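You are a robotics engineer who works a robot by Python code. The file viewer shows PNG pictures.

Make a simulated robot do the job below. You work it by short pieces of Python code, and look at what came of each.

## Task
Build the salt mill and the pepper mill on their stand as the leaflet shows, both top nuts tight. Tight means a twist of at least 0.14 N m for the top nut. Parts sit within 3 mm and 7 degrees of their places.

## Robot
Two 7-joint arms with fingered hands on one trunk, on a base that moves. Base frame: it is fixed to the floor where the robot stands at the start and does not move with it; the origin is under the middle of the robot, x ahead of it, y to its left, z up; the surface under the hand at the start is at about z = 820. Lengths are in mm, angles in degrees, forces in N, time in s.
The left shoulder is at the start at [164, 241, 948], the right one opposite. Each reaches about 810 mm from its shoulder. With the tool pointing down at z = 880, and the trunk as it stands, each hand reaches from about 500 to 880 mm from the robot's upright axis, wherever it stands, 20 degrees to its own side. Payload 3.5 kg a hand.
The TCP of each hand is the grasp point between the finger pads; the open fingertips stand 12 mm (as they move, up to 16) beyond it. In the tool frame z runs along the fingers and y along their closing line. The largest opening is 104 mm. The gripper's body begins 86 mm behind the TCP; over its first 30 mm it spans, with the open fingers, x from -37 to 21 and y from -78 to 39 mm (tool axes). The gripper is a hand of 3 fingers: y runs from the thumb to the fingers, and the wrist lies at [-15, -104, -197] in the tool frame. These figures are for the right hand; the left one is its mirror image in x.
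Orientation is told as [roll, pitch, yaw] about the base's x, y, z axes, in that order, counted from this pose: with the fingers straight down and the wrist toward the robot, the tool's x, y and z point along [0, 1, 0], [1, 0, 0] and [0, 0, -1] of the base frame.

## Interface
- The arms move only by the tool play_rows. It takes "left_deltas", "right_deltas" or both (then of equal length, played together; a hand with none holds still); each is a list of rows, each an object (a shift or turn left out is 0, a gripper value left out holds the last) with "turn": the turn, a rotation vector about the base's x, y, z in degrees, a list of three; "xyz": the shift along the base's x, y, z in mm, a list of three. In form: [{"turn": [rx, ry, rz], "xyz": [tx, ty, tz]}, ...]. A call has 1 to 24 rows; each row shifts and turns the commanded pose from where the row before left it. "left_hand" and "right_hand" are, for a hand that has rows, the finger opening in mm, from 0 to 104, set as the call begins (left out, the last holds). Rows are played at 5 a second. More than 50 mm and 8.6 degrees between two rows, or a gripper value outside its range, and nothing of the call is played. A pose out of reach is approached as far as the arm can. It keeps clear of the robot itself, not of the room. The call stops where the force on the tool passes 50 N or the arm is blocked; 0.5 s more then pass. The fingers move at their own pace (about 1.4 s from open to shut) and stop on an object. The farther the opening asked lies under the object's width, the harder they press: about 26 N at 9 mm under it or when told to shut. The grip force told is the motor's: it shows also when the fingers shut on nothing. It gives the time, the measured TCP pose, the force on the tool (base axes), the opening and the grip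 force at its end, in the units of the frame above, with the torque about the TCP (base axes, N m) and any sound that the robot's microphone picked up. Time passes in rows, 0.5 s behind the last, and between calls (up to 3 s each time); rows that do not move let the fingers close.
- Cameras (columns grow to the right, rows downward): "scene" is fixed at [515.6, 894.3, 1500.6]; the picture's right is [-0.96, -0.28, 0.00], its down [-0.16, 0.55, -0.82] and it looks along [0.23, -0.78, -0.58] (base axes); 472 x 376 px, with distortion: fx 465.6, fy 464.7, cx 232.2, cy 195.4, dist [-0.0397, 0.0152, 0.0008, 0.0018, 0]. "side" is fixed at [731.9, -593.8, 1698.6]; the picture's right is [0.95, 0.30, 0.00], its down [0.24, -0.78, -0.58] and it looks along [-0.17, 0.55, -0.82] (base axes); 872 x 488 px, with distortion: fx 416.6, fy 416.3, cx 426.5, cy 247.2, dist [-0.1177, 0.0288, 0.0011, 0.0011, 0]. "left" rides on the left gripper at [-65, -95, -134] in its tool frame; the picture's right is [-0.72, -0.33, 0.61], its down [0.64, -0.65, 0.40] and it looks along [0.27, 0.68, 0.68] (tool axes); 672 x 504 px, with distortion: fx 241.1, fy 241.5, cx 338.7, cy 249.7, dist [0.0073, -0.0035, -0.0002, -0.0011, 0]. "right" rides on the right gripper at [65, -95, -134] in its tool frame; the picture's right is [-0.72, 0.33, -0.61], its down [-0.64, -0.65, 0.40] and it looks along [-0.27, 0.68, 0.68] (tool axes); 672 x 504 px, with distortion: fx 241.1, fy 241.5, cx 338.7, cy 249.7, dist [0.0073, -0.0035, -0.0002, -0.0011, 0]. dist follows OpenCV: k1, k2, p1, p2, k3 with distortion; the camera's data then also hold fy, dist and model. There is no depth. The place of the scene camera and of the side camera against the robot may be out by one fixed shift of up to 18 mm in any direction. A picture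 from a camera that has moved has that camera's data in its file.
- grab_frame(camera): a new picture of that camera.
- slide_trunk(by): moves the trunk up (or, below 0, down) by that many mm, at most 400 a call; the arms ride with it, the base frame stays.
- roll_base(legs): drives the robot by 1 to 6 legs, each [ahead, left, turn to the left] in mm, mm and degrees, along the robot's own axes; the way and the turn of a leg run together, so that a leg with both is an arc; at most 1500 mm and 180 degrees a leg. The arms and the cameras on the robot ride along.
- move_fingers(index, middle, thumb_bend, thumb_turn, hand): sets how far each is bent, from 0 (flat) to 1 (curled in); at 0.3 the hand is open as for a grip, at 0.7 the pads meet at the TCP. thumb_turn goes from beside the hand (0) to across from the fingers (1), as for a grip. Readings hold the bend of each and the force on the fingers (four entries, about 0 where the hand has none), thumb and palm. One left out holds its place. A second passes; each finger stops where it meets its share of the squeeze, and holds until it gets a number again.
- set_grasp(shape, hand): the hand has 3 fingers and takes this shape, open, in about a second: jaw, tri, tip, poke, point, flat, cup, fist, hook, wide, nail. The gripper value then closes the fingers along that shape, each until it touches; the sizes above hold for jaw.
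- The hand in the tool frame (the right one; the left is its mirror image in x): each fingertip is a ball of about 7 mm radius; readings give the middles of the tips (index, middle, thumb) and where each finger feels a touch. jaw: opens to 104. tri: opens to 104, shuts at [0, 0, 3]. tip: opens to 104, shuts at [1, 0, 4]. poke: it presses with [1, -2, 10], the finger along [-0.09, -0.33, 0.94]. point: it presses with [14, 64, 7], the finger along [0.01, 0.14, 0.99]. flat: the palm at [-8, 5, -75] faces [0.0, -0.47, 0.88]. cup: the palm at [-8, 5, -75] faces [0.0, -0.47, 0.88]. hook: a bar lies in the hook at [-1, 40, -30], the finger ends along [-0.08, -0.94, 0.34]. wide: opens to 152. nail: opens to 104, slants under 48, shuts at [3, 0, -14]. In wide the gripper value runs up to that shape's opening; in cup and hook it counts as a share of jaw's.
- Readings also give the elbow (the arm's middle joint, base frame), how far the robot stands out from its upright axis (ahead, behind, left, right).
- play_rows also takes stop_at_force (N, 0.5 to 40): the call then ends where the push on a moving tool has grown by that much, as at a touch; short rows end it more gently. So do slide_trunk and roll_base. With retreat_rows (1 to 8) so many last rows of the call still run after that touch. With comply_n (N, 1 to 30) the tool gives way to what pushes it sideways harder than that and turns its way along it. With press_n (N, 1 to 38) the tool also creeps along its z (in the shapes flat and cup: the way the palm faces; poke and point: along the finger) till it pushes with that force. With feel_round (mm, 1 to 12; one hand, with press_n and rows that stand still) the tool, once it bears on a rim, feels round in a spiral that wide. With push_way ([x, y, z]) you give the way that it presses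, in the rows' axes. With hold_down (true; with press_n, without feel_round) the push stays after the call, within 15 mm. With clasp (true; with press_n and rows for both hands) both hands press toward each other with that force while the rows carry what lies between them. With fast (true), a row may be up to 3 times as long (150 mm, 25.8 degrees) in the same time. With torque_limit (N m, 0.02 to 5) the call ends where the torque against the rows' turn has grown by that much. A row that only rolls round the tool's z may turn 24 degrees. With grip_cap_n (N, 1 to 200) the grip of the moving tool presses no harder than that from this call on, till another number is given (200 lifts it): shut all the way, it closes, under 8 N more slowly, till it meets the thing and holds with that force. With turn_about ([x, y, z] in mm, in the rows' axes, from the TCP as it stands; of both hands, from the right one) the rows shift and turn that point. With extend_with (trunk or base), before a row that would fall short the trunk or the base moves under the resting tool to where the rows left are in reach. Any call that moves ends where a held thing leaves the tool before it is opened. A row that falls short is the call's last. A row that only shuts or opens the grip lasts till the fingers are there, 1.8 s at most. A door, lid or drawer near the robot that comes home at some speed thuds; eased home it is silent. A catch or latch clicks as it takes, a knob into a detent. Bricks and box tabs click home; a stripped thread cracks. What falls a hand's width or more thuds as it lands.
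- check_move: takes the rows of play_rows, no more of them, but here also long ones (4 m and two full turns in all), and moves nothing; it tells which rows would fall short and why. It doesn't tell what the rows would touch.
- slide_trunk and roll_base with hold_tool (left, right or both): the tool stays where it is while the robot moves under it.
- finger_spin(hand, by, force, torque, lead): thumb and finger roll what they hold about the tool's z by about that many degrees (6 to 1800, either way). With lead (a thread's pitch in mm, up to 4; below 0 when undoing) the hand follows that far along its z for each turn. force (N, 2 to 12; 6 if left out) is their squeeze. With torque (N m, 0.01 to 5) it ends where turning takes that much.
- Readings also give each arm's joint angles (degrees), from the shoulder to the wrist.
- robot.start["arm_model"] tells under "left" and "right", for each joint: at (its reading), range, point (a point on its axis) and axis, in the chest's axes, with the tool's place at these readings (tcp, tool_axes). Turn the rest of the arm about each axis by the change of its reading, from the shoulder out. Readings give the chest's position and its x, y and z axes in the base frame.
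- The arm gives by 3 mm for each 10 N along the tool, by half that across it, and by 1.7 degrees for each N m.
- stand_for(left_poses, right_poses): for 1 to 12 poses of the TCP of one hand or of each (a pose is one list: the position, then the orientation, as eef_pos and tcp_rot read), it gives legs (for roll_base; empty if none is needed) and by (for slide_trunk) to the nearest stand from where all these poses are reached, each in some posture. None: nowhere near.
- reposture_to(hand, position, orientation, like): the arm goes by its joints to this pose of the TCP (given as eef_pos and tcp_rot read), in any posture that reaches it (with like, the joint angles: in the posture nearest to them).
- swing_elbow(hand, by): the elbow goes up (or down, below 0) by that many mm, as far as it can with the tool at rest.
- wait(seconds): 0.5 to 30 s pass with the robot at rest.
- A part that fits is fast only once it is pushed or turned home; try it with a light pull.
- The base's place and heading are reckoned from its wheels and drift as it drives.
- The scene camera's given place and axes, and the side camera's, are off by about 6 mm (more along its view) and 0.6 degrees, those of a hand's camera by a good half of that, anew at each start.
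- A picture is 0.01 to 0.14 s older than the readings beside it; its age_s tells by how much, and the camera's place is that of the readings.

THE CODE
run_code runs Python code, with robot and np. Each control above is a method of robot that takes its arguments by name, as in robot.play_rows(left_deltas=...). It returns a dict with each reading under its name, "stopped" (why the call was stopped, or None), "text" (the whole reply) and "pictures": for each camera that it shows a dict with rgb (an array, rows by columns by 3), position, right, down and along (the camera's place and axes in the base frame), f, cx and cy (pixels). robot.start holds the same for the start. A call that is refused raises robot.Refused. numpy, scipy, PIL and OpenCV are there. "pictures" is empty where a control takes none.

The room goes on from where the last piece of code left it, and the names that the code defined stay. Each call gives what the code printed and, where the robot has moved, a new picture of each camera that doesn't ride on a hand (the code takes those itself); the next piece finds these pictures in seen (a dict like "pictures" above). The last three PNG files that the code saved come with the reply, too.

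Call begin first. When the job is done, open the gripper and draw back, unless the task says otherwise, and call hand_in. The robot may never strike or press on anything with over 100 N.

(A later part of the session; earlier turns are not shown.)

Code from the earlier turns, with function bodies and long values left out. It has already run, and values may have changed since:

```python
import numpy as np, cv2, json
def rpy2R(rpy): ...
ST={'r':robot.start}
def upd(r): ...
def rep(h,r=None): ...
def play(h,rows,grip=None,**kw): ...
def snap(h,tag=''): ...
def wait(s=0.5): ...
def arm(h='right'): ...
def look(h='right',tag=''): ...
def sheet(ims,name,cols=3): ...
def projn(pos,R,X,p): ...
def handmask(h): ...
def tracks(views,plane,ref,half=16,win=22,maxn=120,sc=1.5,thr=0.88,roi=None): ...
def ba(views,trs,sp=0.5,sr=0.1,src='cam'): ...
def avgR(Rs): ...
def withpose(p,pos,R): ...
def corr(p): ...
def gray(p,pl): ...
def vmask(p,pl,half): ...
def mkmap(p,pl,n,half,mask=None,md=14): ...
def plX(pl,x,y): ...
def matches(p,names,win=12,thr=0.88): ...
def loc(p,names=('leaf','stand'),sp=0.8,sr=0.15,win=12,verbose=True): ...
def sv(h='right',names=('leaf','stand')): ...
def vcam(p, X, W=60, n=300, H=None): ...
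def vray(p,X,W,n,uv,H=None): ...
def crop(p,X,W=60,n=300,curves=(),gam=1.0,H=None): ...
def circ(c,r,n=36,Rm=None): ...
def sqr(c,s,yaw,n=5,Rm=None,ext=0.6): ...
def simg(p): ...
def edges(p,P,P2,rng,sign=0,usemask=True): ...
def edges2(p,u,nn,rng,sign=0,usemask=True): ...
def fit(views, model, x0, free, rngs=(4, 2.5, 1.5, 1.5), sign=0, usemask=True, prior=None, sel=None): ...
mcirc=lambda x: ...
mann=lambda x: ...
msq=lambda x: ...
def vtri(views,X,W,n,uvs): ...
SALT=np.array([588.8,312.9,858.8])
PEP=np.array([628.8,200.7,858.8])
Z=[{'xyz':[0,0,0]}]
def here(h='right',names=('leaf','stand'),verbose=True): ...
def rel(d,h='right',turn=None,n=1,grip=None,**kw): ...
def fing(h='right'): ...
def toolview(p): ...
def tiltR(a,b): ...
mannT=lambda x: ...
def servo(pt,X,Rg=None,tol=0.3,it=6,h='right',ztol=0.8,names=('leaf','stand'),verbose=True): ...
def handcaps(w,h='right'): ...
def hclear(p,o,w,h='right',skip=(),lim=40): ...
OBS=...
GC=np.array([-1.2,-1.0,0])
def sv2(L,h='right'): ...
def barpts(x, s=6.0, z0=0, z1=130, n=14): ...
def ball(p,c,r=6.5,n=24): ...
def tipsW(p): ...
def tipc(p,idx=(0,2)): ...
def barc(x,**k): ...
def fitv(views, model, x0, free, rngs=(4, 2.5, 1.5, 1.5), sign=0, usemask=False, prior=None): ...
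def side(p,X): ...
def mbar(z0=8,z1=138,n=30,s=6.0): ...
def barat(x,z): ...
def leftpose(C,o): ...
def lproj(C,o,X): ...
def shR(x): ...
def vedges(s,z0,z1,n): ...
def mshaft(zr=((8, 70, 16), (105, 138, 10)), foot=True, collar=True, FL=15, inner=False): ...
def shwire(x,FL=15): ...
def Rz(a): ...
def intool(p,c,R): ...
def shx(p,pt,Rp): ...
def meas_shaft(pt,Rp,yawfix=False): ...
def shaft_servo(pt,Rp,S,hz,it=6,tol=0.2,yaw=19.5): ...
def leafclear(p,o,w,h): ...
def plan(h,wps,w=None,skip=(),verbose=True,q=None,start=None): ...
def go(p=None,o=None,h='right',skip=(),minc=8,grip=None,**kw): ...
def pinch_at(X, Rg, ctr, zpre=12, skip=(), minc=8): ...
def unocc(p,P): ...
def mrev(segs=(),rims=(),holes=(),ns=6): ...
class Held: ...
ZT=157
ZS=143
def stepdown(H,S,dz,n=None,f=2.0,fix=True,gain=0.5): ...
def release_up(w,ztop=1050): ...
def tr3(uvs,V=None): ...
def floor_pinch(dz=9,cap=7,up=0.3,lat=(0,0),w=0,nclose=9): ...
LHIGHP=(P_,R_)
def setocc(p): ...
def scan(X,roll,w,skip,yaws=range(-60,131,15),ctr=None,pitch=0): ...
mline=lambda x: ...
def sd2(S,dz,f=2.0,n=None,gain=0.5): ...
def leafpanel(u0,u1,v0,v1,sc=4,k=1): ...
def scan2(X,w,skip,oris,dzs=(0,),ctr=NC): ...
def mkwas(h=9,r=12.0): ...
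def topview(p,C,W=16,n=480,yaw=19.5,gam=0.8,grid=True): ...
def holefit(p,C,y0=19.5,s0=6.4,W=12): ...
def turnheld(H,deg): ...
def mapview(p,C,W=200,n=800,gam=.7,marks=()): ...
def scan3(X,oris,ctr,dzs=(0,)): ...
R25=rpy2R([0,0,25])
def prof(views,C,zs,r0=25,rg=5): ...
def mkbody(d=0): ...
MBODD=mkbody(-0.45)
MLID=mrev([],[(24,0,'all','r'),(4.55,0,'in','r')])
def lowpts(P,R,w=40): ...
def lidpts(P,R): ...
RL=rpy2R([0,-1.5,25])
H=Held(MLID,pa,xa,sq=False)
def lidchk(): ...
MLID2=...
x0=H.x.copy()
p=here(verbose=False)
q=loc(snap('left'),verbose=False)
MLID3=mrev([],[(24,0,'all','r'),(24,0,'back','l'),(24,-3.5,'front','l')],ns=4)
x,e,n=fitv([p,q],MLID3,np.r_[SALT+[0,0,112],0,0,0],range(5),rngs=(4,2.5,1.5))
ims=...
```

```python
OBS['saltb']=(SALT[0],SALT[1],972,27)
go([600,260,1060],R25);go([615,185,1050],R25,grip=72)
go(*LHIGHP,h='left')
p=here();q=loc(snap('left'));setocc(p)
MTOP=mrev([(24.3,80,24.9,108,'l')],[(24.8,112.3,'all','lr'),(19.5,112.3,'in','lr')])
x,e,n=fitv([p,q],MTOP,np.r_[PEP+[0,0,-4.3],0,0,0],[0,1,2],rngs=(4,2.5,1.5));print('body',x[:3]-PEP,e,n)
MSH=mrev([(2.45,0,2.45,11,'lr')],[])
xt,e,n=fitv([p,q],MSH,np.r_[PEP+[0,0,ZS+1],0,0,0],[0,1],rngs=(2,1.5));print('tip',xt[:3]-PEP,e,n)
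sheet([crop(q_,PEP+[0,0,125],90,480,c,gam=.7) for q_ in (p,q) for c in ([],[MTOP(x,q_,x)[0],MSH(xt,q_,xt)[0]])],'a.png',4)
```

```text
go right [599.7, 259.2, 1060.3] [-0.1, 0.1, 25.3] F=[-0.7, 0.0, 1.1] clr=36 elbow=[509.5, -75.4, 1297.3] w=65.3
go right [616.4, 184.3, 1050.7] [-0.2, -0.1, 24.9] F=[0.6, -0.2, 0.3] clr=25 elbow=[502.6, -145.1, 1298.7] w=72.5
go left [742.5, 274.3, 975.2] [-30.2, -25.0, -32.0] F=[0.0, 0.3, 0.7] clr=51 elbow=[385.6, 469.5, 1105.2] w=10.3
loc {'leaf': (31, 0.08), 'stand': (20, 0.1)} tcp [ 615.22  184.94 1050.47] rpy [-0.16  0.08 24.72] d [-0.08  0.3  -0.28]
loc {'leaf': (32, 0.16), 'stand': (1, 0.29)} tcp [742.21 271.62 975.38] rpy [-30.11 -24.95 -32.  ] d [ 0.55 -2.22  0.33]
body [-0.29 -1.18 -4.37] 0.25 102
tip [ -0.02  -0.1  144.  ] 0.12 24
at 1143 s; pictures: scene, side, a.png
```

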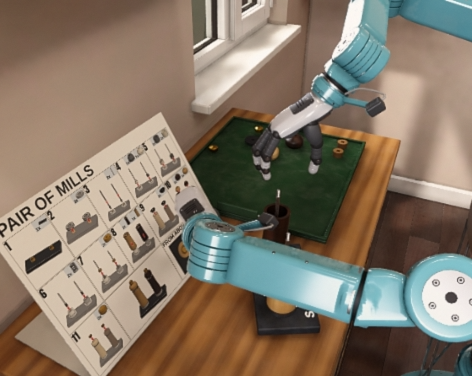

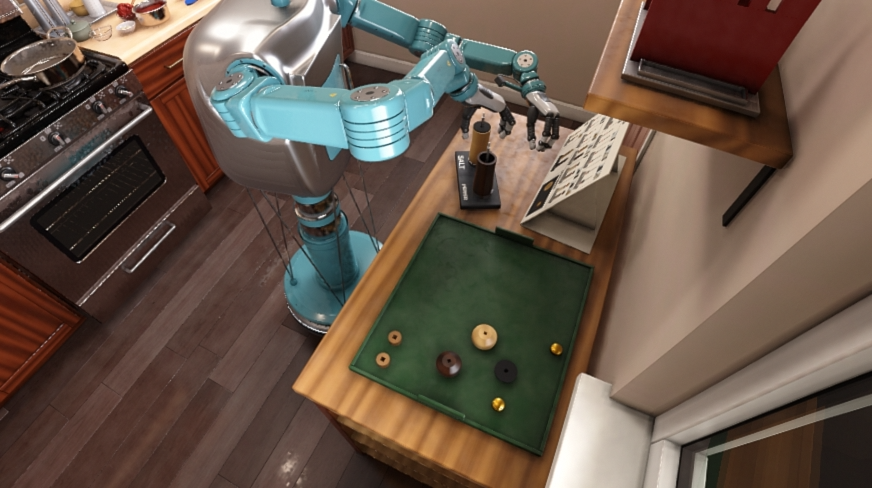

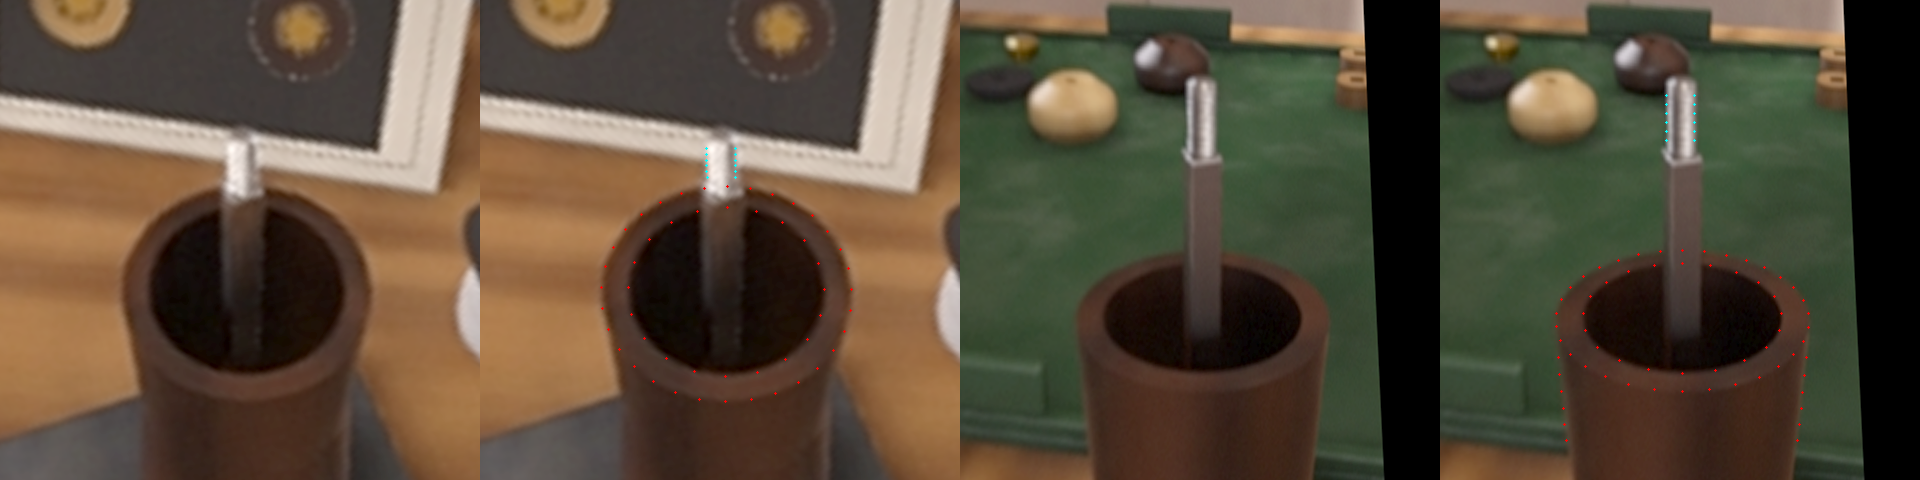

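```python
XB=np.r_[x[:2],PEP[2]+108]
go(XB+[0,0,62]-R25@GC,R25,skip=('pep','pepb'),grip=70)
go(XB+[0,0,-10]-R25@GC,R25,skip=('pep','pepb'),step=8,stop_at_force=3)
p=here(verbose=False);gc=p['tv']+p['Rv']@GC;print(gc-XB)
rel(np.r_[(XB[:2]-gc[:2])*.8,0])
play('right',Z*10,0,grip_cap_n=5);fing();play('right',Z*4,0,grip_cap_n=14);fing();rep('right')
p=here(verbose=False);H=Held(MBODD,p,np.r_[x[:3],0,0,0],sq=False);H.meas(rngs=(4,2.5,1.5));print(H.x-np.r_[PEP,0,0,0],H.e,H.n)
rel([0,0,2.5],n=3,stop_at_force=4);H.meas();print(H.x-np.r_[PEP,0,0,0],H.e,H.n);rep('right')
H.show(W=170,dz=60,gam=.7)
```

```text
go right [626.6, 202.8, 1025.9] [0.4, 0.0, 25.3] F=[0.6, -1.2, -0.2] clr=92 elbow=[509.8, -134.0, 1282.0] w=71.2
go right [630.5, 199.5, 957.9] [-0.2, 0.1, 25.2] F=[0.3, 0.2, -0.1] clr=67 elbow=[512.1, -120.5, 1238.0] w=71.2
[ 1.22 -1.39 -8.53]
w 42.7 gf 5.0 ff [1.9, 2.8, 0.0, 0.1, 4.7, 0.0] tips [[9.3, 27.5, 3.8], [-8.7, 27.2, 4.1], [-0.5, -32.4, 2.5]] ['right_touch: [[7.9, 21.8, 4.0], [-6.8, 21.8, 3.8], [0.2, -26.6, 2.6]]']
w 41.4 gf 13.5 ff [6.5, 7.7, 0.0, 0.0, 13.7, 0.0] tips [[8.7, 26.3, 3.8], [-8.0, 26.3, 3.9], [1.3, -32.7, 2.5]] ['right_touch: [[6.9, 20.4, 4.1], [-7.9, 21.8, 4.4], [-0.1, -28.1, 2.6]]']
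t=1152.2 right pos=[629.6, 199.8, 957.2] rot=[-0.2, 0.1, 25.2] F=[0.3, -0.4, 0.1] T=[-0.04, 0.01, 0.0] w=41.4 gf=13.5 stop=None
[-1.54 -1.12 -4.04 -0.26 -0.71 -0.  ] 0.27 116
[-1.66 -0.21 -2.39 -0.05 -1.5  -0.02] 0.28 114
t=1154.5 right pos=[628.7, 200.4, 959.4] rot=[-0.2, 0.1, 25.2] F=[0.2, 0.4, -0.4] T=[0.01, 0.01, -0.02] w=41.4 gf=13.9 stop=None
at 1155 s; pictures: scene, side, a.png
```

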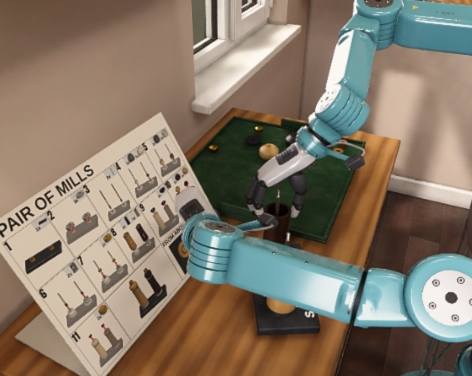

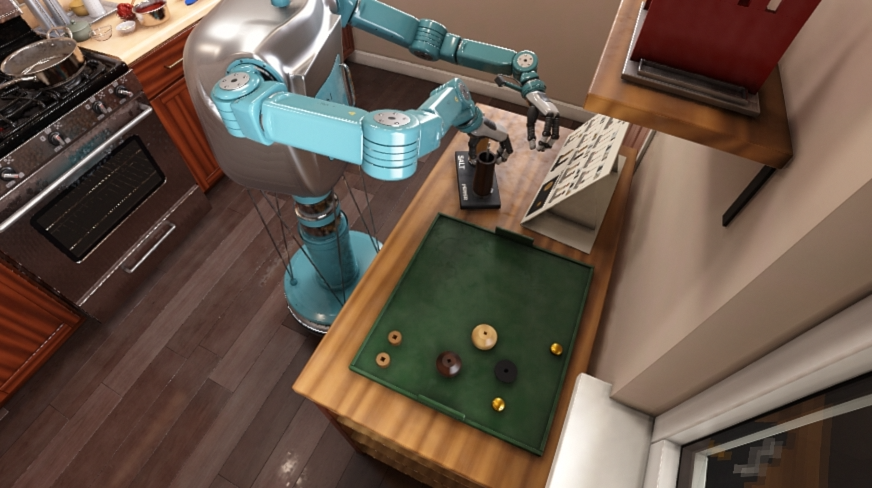

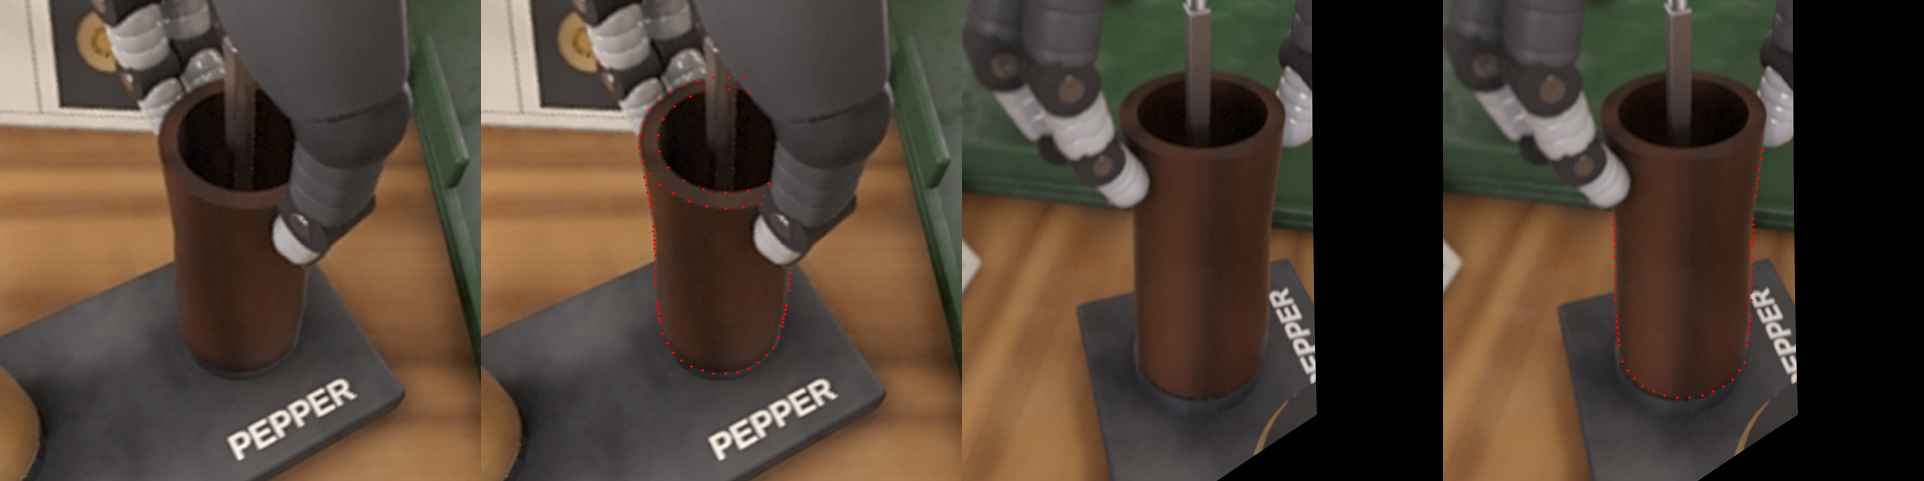

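```python
for k in range(3):
    e=PEP[:2]-H.x[:2]
    if np.linalg.norm(e)<0.4:break
    rel([e[0]*.8,e[1]*.8,0],n=2,stop_at_force=3);H.meas();print(H.x-np.r_[PEP,0,0,0],H.e,H.n,ST['r']['right_force'])
stepdown(H,PEP,4,n=4,gain=0.0,f=3.0)
play('right',Z*6,70,grip_cap_n=200);fing()
rel([0,0,92],n=8)
p=here();q=loc(snap('left'));setocc(p)
x,e,n=fitv([p,q],MTOP,np.r_[PEP+[0,0,-4.3],0,0,0],[0,1,2],rngs=(4,2.5,1.5));print('body',x[:3]-PEP,e,n)
xt,e,n=fitv([p,q],MSH,np.r_[PEP+[0,0,ZS+1],0,0,0],[0,1],rngs=(2,1.5));print('tip',xt[:3]-PEP,e,n)
sheet([crop(q_,PEP+[0,0,125],90,480,c,gam=.7) for q_ in (p,q) for c in ([],[MTOP(x,q_,x)[0],MSH(xt,q_,xt)[0]])],'a.png',4)
```

```text
[-0.53 -0.55 -1.49 -0.3  -0.99 -0.01] 0.25 115 [-0.5, -0.3, -1.1]
[-0.   -0.56 -1.87 -0.25  0.25 -0.01] 0.26 115 [0.0, -0.3, -0.7]
[-0.01 -0.5  -1.83 -0.2   0.09 -0.02] 0.22 114 [-0.3, 0.0, -1.0]
z -4.2 xy err [-0.17  0.49] lean/yaw [-0.42 -0.08 -0.  ] slip [0.25 0.05 0.27] F [-0.2, 0.4, 1.9] gf 14.1 
w 70.4 gf 0.1 ff [0.0, 0.0, 0.0, 0.0, 0.1, 0.0] tips [[9.3, 40.7, 4.0], [-7.5, 42.0, 4.5], [-0.2, -44.0, 3.1]] []
loc {'leaf': (24, 0.07), 'stand': (20, 0.06)} tcp [ 630.55  201.47 1048.51] rpy [-0.25  0.05 25.2 ] d [ 0.05 -0.57  0.35]
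loc {'leaf': (34, 0.17), 'stand': (1, 0.31)} tcp [742.14 271.97 975.33] rpy [-30.14 -24.96 -31.98] d [ 0.16 -1.95  0.99]
body [ 0.48 -0.22 -4.49] 0.21 103
tip [ -0.03  -0.07 144.  ] 0.13 23
at 1165 s; pictures: scene, side, a.png
```

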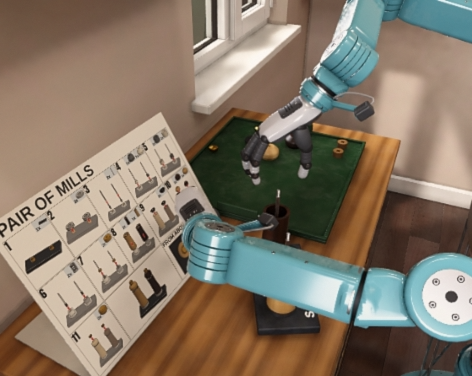

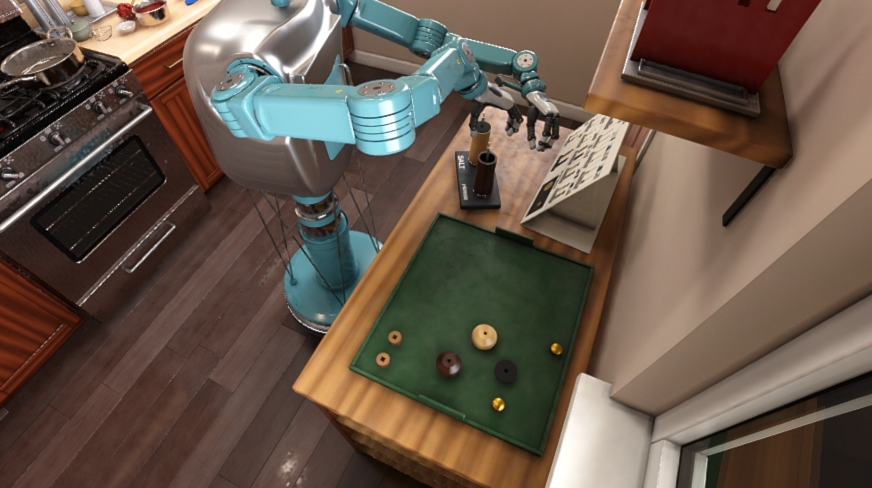

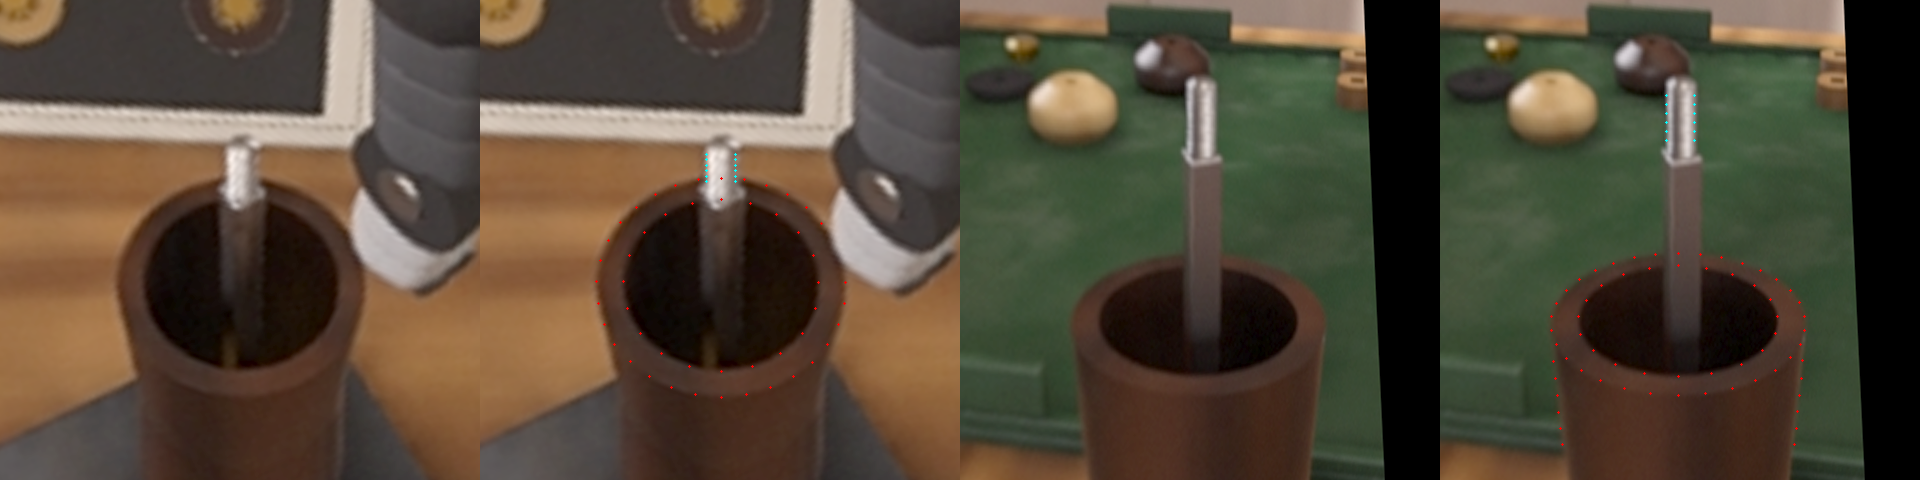

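```python
OBS['pepb']=(PEP[0],PEP[1],969,27)
go([660,60,1050],R25,grip=62)
upd(robot.slide_trunk(by=-100,hold_tool='both'));print(ST['r']['chest position'])
scan2([795,-274,841],62,('lid2',),[[0,-1.5,y] for y in(-20,0,15,30)],ctr=GC)
RL2=rpy2R([0,-1.5,5]);VL=[]
go([760,-230,960],RL2)
for P_ in ([800,-300,920],[775,-290,890],[765,-270,890]):
    go(P_,RL2);sv2(VL)
xl,e,n=fit(VL,mann,[795,-274,842,23.8,4.5],range(3),rngs=(8,6,4,2.5,1.5,1.5),usemask=False);print(xl,e,n)
sheet([crop(p,xl[:3],80,480,[circ(xl[:3],xl[3]),circ(xl[:3],xl[4])],gam=.6) for p in VL],'a.png',4)
```

```text
go right [659.7, 59.2, 1052.4] [-0.2, -0.2, 25.0] F=[0.4, -0.2, -0.9] clr=36 elbow=[462.5, -254.1, 1288.0] w=62.3
[180.3, 146.9, 1139.6]
0 [0, -1.5, -20] ik 0 [ 104   65 -115   78   60  -44   63] elb [ 435 -320 1132] {'knobL': (6, 5)} {} leaf 283
0 [0, -1.5, 0] ik 0 [ 103   68 -114   74   80  -33   26] elb [ 426 -327 1130] {'knobL': (17, 5)} {} leaf 320
0 [0, -1.5, 15] ik 0 [ 100   67 -110   67  106  -33  -12] elb [ 428 -325 1123] {} {} leaf 342
0 [0, -1.5, 30] ik 0 [  95   64 -104   55  126  -42  -45] elb [ 440 -314 1113] {} {} leaf 333
go right [759.7, -230.3, 958.8] [-0.1, -1.8, 5.0] F=[0.1, 0.2, -0.8] clr=83 elbow=[386.2, -350.4, 1152.1] w=62.7
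go right [799.7, -300.4, 921.0] [0.3, -1.6, 4.7] F=[0.3, 0.3, -0.7] clr=65 elbow=[414.7, -336.3, 1141.5] w=62.7
go right [775.6, -289.9, 890.2] [-0.2, -1.4, 5.2] F=[0.0, -0.4, 0.6] clr=30 elbow=[394.7, -348.0, 1136.7] w=62.7
go right [767.1, -269.6, 890.7] [-0.1, -1.5, 5.1] F=[-0.9, -0.4, -0.6] clr=25 elbow=[387.9, -351.3, 1135.2] w=62.7
[ 794.88 -273.55  842.72   23.8     4.5 ] 0.18768555913199864 209
at 1174 s; pictures: scene, side, a.png
```

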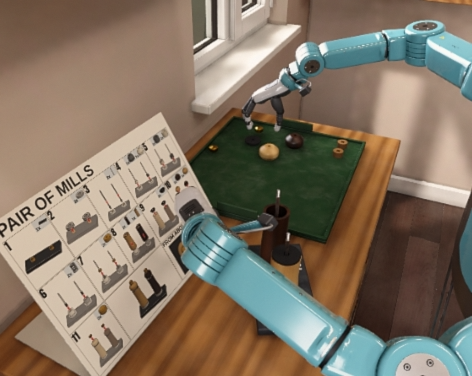

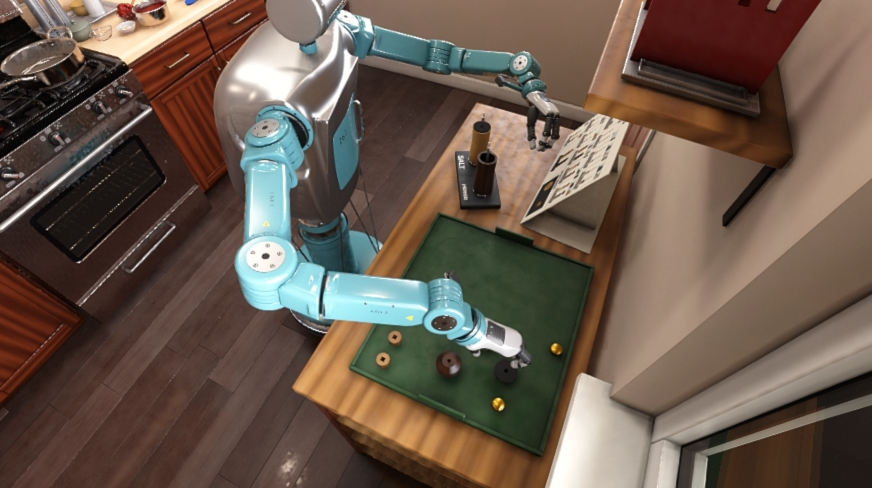

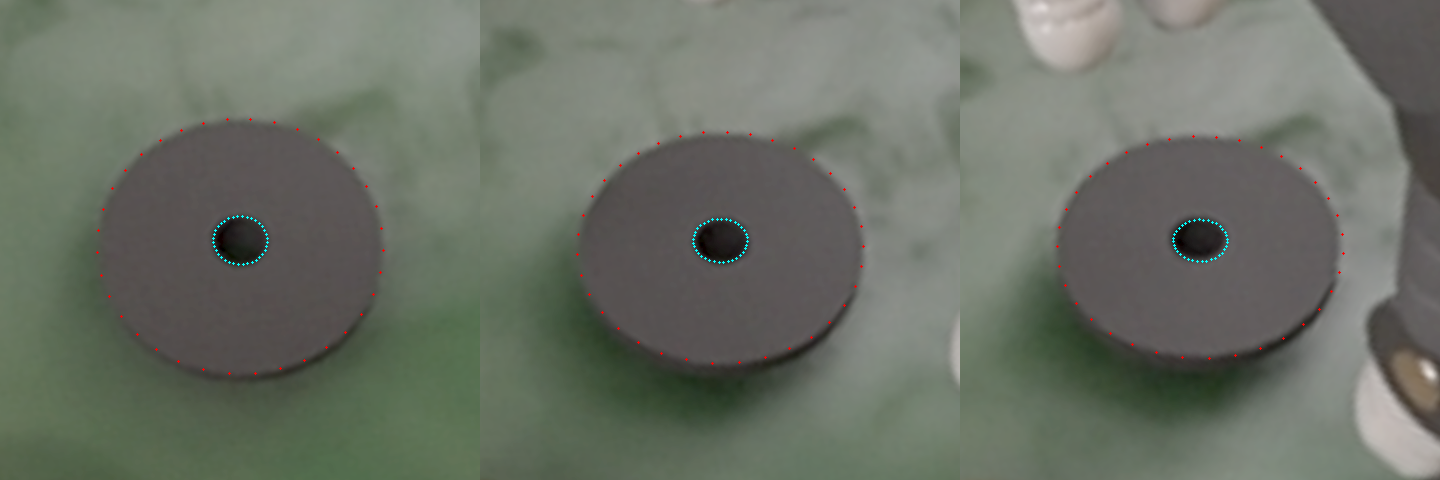

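```python
XL=np.r_[xl[:2],841.8];RL2=rpy2R([0,-1.5,10])
go(XL+[0,0,30]-RL2@GC,RL2,skip=('lid2',),grip=62)
go(XL+[0,0,7]-RL2@GC,RL2,skip=('lid2',),step=8,stop_at_force=3)
wait(0.5);p=corr(snap('right'));setocc(p)
x,e,n=fitv([p],MLID,np.r_[XL,0,0,0],[0,1],rngs=(4,2.5,1.5));gc=p['tv']+p['Rv']@GC;print(x,e,n,'grasp centre',gc);fing()
r=rel(np.r_[(x[:2]-gc[:2])*.8,-11],n=11,stop_at_force=2.0);rep('right');fing()
wait(0.5);p=corr(snap('right'));setocc(p);x,e,n=fitv([p],MLID,x,[0,1],rngs=(4,2.5,1.5));print(x,p['tv']+p['Rv']@GC,[np.round(p['tv']+p['Rv']@np.array(t),1) for t in p['tips']])
x3,e,n=fitv([p],MLID,x,[0,1,2],rngs=(2.5,1.5));print('in tool',p['Rv'].T@(x3[:3]-p['tv']))
sheet([crop(p,XL,110,600,[MLID(x,p,x)[0]],gam=.6)],'a.png',3)
```

```text
go right [795.4, -271.6, 870.7] [0.2, -1.6, 10.1] F=[-0.3, 0.5, 0.0] clr=28 elbow=[416.4, -334.2, 1129.1] w=62.7
go right [793.2, -273.5, 848.7] [0.0, -1.6, 10.0] F=[0.6, 0.2, -1.8] clr=27 elbow=[418.2, -330.4, 1122.6] w=62.7
[ 793.94 -274.    841.8     0.      0.      0.  ] 0.04 41 grasp centre [ 792.67 -274.68  849.22]
w 62.7 gf 0.0 ff [0.0, 0.0, 0.0, 0.0, 0.1, 0.0] tips [[9.3, 37.5, 4.7], [-9.9, 38.3, 3.4], [0.5, -38.4, 2.9]] []
t=1179.5 right pos=[796.6, -273.2, 840.8] rot=[0.0, -1.6, 10.0] F=[-0.5, 0.2, 0.4] T=[0.0, 0.03, 0.01] w=62.9 gf=0.0 stop=stopped in row 10 (right hand): the force on the tool changed by as much as was asked; the commanded pose now lies on the row's line, as far along as the tool got
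w 62.9 gf 0.0 ff [0.0, 0.0, 0.0, 0.0, 0.1, 0.0] tips [[9.3, 37.5, 4.7], [-9.9, 38.3, 3.4], [0.5, -38.4, 2.9]] []
[ 795.55 -274.14  841.8     0.      0.      0.  ] [ 795.29 -274.53  841.14] [array([ 831.5, -257.5,  837.6]), array([ 835.6, -276.3,  838.9]), array([ 758.2, -279.3,  837.2])]
in tool [-1.08 -0.29 -0.12]
at 1180 s; pictures: scene, side, a.png
```

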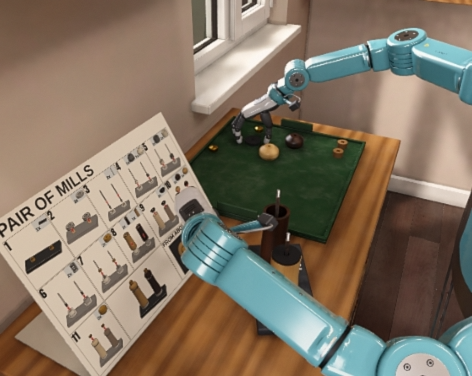

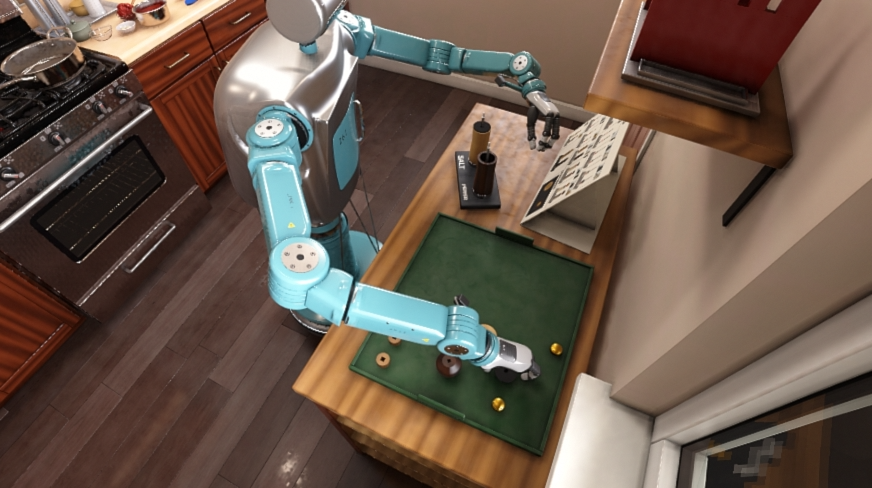

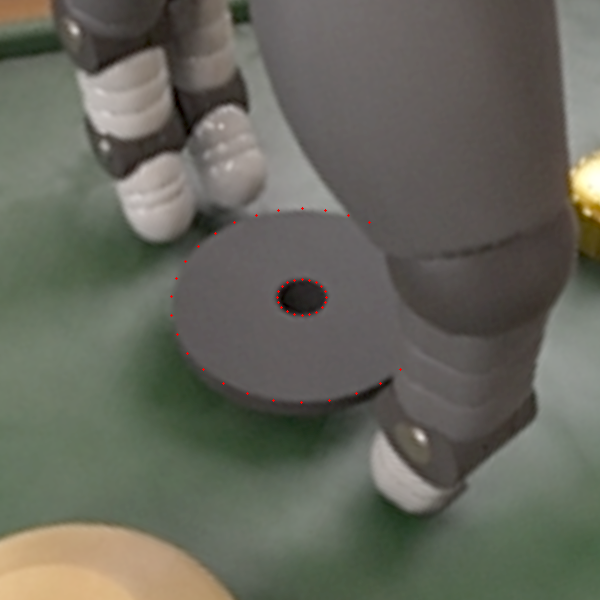

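```python
play('right',Z*11,0,grip_cap_n=5);fing();rep('right')
wait(0.5);pa=corr(snap('right'));setocc(pa)
xa,e,n=fitv([pa],MLID,np.r_[x[:2],841.3,0,0,0],[0,1,3,4],rngs=(4,2.5,1.5));print(xa,e,n)
H=Held(MLID,pa,xa,sq=False)
rel([0,0,12],n=5);pb,xb_=lidchk()
play('right',([{'xyz':[0,0,8]}]*2+[{'xyz':[0,0,-8]}]*2)*3+[{'xyz':[6,6,0]},{'xyz':[-6,-6,0]}]*4);lidchk()
wait(5);pc_,xc_=lidchk()
sheet([crop(q_,x_[:3],100,600,[MLID(x_,q_,x_)[0]],gam=.6) for q_,x_ in ((pa,xa),(pb,xb_),(pc_,xc_))],'a.png',3)
```

```text
w 41.4 gf 5.4 ff [2.9, 2.3, 0.1, 0.0, 5.2, 0.0] tips [[9.0, 24.7, 3.6], [-9.0, 26.2, 3.3], [-0.3, -31.1, 3.1]] ['right_touch: [[6.0, 20.9, 3.8], [-6.4, 19.7, 2.6], [1.3, -25.6, 2.7]]']
t=1183.4 right pos=[796.6, -273.4, 840.6] rot=[0.0, -1.6, 10.0] F=[-0.9, -0.1, 0.2] T=[0.05, 0.02, 0.03] w=41.4 gf=5.4 stop=None
[ 794.37 -274.49  841.3     1.19    0.38    0.  ] 0.06 39
   drift [ 0.49 -0.22 -0.61 -0.99  0.31] 0.05 36
w 41.4 gf 5.0 ff [2.9, 2.3, 0.1, 0.0, 5.1, 0.1] tips [[9.0, 24.7, 3.6], [-9.0, 26.2, 3.3], [-0.3, -31.1, 3.1]] ['right_touch: [[5.9, 21.2, 4.2], [-7.2, 21.2, 2.8], [1.4, -26.5, 3.4]]']
   drift [ 0.55 -0.22 -0.66 -1.01  0.11] 0.06 36
w 41.4 gf 5.3 ff [2.9, 2.2, 0.1, 0.0, 5.0, 0.0] tips [[9.0, 24.7, 3.6], [-9.0, 26.2, 3.3], [-0.3, -31.1, 3.1]] ['right_touch: [[6.6, 20.9, 4.4], [-7.5, 20.9, 2.4], [0.7, -25.6, 2.3]]']
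   drift [ 0.57 -0.23 -0.69 -0.67  0.54] 0.06 37
w 41.4 gf 4.9 ff [2.9, 2.4, 0.1, 0.1, 4.9, 0.1] tips [[9.0, 24.7, 3.6], [-9.0, 26.2, 3.3], [-0.3, -31.1, 3.1]] ['right_touch: [[7.0, 21.4, 4.3], [-6.6, 21.0, 3.6], [1.1, -25.4, 3.0]]']
at 1196 s; pictures: scene, side, a.png
```

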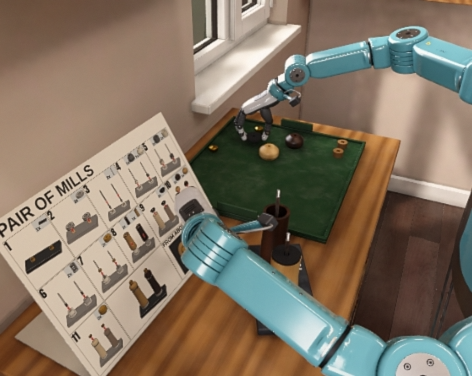

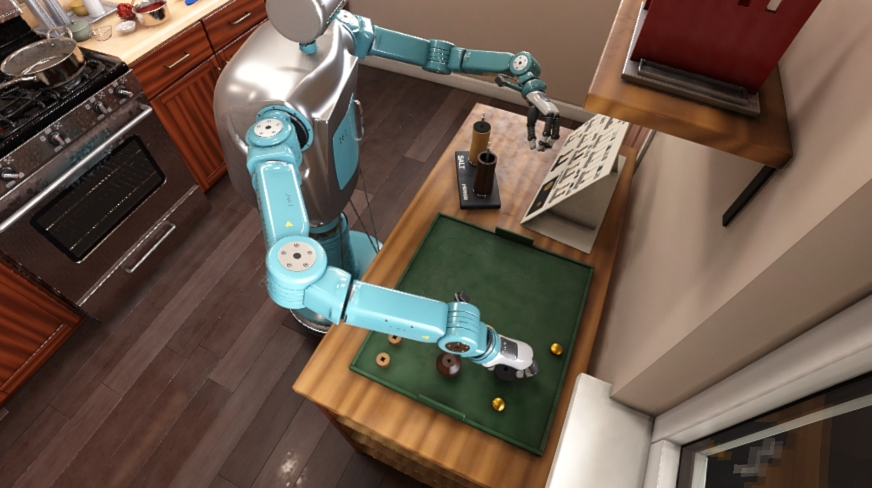

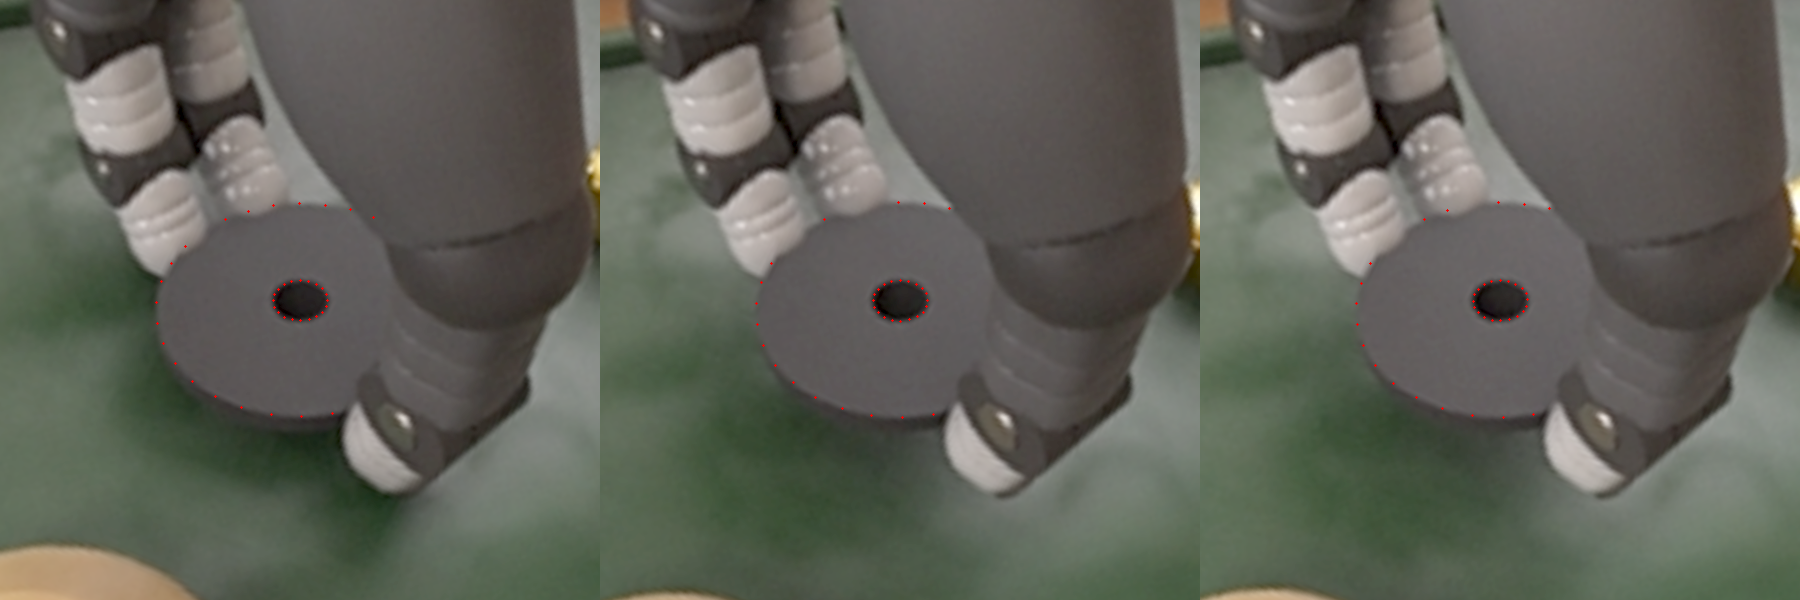

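```python
OBS.pop('lid2',None)
go([800,-270,890],RL2,step=15)
go([770,-110,895],RL2,step=20);fing()
go([670,30,1058],RL,step=20);fing()
go([632,170,1056],RL,step=20)
go(PEP+[0,0,ZT+24]-RL@H.pt,RL,minc=0,step=20);fing()
H.model=MLID2;H.meas(rngs=(6,4,2.5,1.5));print(H.x-np.r_[PEP,0,0,0],H.e,H.n)
H.servo(PEP+[0,0,ZT+14],it=3,tol=0.4,atol=1.6);H.show(W=80,dz=-5,gam=.6)
```

```text
go right [801.3, -270.6, 891.0] [0.2, -1.8, 9.9] F=[0.0, 0.1, -0.4] clr=35 elbow=[419.3, -330.0, 1133.2] w=41.3
go right [768.5, -111.2, 893.7] [-0.1, -1.3, 9.8] F=[1.1, 0.1, 0.2] clr=17 elbow=[443.2, -311.6, 1137.7] w=41.3
w 41.3 gf 4.9 ff [2.7, 2.5, 0.1, 0.0, 4.9, 0.1] tips [[9.0, 24.7, 3.6], [-9.0, 26.2, 3.3], [-0.3, -31.1, 3.1]] ['right_touch: [[6.8, 19.9, 4.2], [-7.5, 20.9, 3.1], [-0.1, -24.7, 3.1]]']
go right [669.6, 29.2, 1059.4] [-0.5, -1.5, 25.1] F=[0.5, -0.4, -0.4] clr=85 elbow=[462.9, -281.0, 1204.0] w=41.3
w 41.3 gf 4.9 ff [2.7, 2.6, 0.1, 0.0, 4.8, 0.0] tips [[9.0, 24.7, 3.6], [-9.0, 26.2, 3.3], [-0.3, -31.1, 3.1]] ['right_touch: [[7.1, 20.4, 3.6], [-6.9, 20.1, 3.3], [0.2, -25.6, 3.6]]']
go right [633.3, 171.0, 1054.7] [0.4, -1.5, 25.1] F=[0.8, 0.2, 0.6] clr=32 elbow=[518.6, -168.0, 1222.4] w=41.3
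go right [629.3, 202.8, 1040.8] [-0.1, -1.3, 25.0] F=[-0.9, -0.5, 0.3] clr=18 elbow=[526.2, -135.8, 1218.9] w=41.3
w 41.3 gf 5.1 ff [2.6, 2.5, 0.0, 0.0, 4.9, 0.0] tips [[9.0, 24.7, 3.6], [-9.0, 26.2, 3.3], [-0.3, -31.1, 3.1]] ['right_touch: [[6.5, 20.2, 3.6], [-6.6, 20.4, 2.9], [0.0, -24.7, 3.4]]']
[ -0.29   0.38 180.96  -1.08   1.44  15.06] 0.23 70
  0 [ 628.51  201.07 1039.82   -1.05    1.32   15.07] 0.25 71 err [  0.29  -0.37 -10.02] rot [ 0.76  0.6  -0.  ]
  1 [ 628.41  201.04 1030.01   -1.3     1.35   15.07] 0.2 71 err [ 0.39 -0.34 -0.21] rot [0.77 0.74 0.  ]
  2 [ 628.48  201.06 1030.12   -1.25    1.48   15.07] 0.18 71 err [ 0.32 -0.36 -0.32] rot [0.85 0.72 0.  ]
  3 [ 628.45  201.07 1030.08   -1.14    1.47   15.08] 0.2 72 err [ 0.35 -0.37 -0.28] rot [ 0.85  0.65 -0.  ]
at 1209 s; pictures: scene, side, a.png
```

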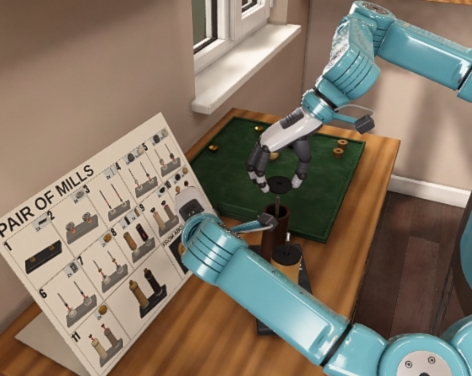

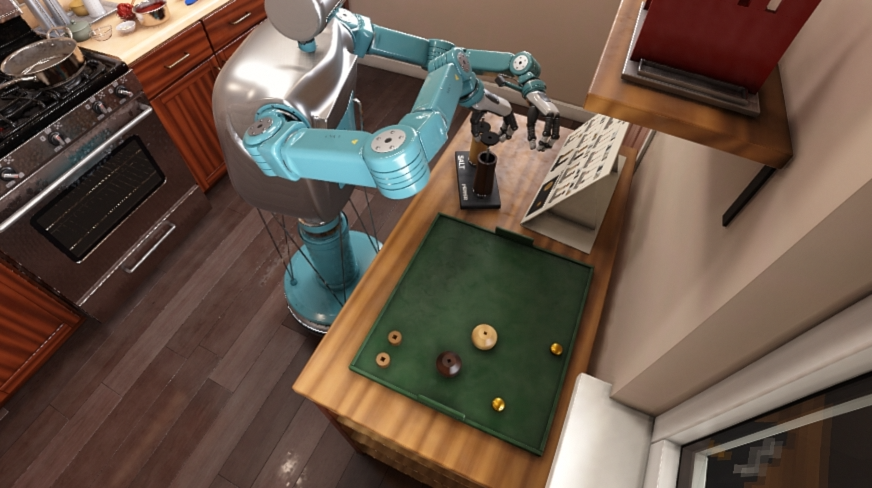

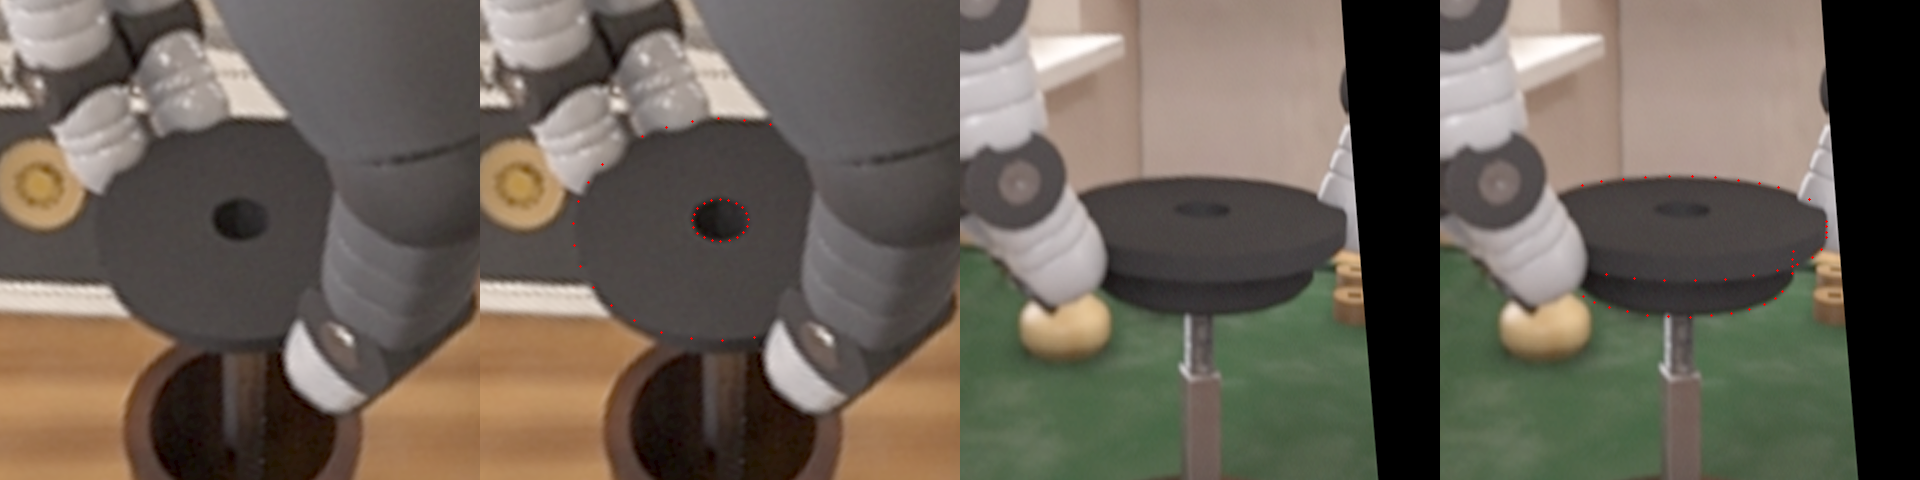

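```python
ims=[]
for dz in (7,6,4,3,4,10,12,4,3,3,2):
    ok=stepdown(H,PEP,dz,gain=0.4,f=1.8)
    ims.append(crop(H.pl,PEP+[0,0,ZS-15],90,320,gam=.7))
    if not ok or H.x[2]-PEP[2]<114:break
fing()
sheet(ims,'a.png',6)
```

```text
z 164.0 xy err [-0.17 -0.23] lean/yaw [-1.06  1.23 15.07] slip [ 0.12 -0.39  0.25] F [0.4, -0.6, -0.4] gf 4.7 
z 158.2 xy err [ 0.08 -0.67] lean/yaw [-3.35  1.14 15.08] slip [-0.38  0.58 -0.41] F [-0.3, -0.2, 0.7] gf 5.1 
z 154.3 xy err [-0.28 -0.32] lean/yaw [-2.09  1.37 15.06] slip [ 0.21 -0.49 -0.04] F [-0.1, -0.6, 0.7] gf 4.5 
z 151.0 xy err [-0.25 -0.29] lean/yaw [-2.28  1.34 15.06] slip [ 0.05 -0.03  0.05] F [-0.1, 0.6, 0.8] gf 4.6 
z 146.9 xy err [0.39 0.03] lean/yaw [-1.85  1.79 15.06] slip [0.   0.04 0.09] F [-0.2, 0.3, -0.8] gf 4.9 
z 136.9 xy err [ 0.24 -0.17] lean/yaw [-1.64  1.57 15.06] slip [ 0.04  0.07 -0.03] F [0.5, -0.8, 0.2] gf 4.8 
z 125.2 xy err [0.39 0.28] lean/yaw [-1.13  1.12 15.06] slip [-0.16 -0.02  0.07] F [-0.5, 0.8, -0.7] gf 4.9 
z 121.8 xy err [0.39 0.04] lean/yaw [-1.18  1.34 15.07] slip [ 0.01  0.1  -0.13] F [-0.2, -0.1, -0.1] gf 4.6 
z 118.3 xy err [-0.29 -0.04] lean/yaw [-1.61  1.71 15.07] slip [0.1  0.04 0.03] F [-0.5, -0.4, -0.6] gf 5.5 
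z 115.8 xy err [-0.4  -0.05] lean/yaw [-1.31  1.81 15.07] slip [-0.03  0.08 -0.04] F [0.1, 1.2, -0.7] gf 5.5 
z 114.3 xy err [-0.28 -0.18] lean/yaw [-1.4   1.34 15.05] slip [-0.12 -0.01  0.13] F [-0.1, 0.3, 1.1] gf 4.9 
w 41.1 gf 4.8 ff [2.7, 3.1, 0.1, 0.0, 5.0, 0.0] tips [[9.0, 24.7, 3.6], [-9.0, 26.2, 3.3], [0.4, -31.3, 3.2]] ['right_touch: [[7.1, 20.4, 3.4], [-6.9, 21.1, 4.3], [0.1, -25.4, 3.0]]']
at 1224 s; pictures: scene, side, a.png
```

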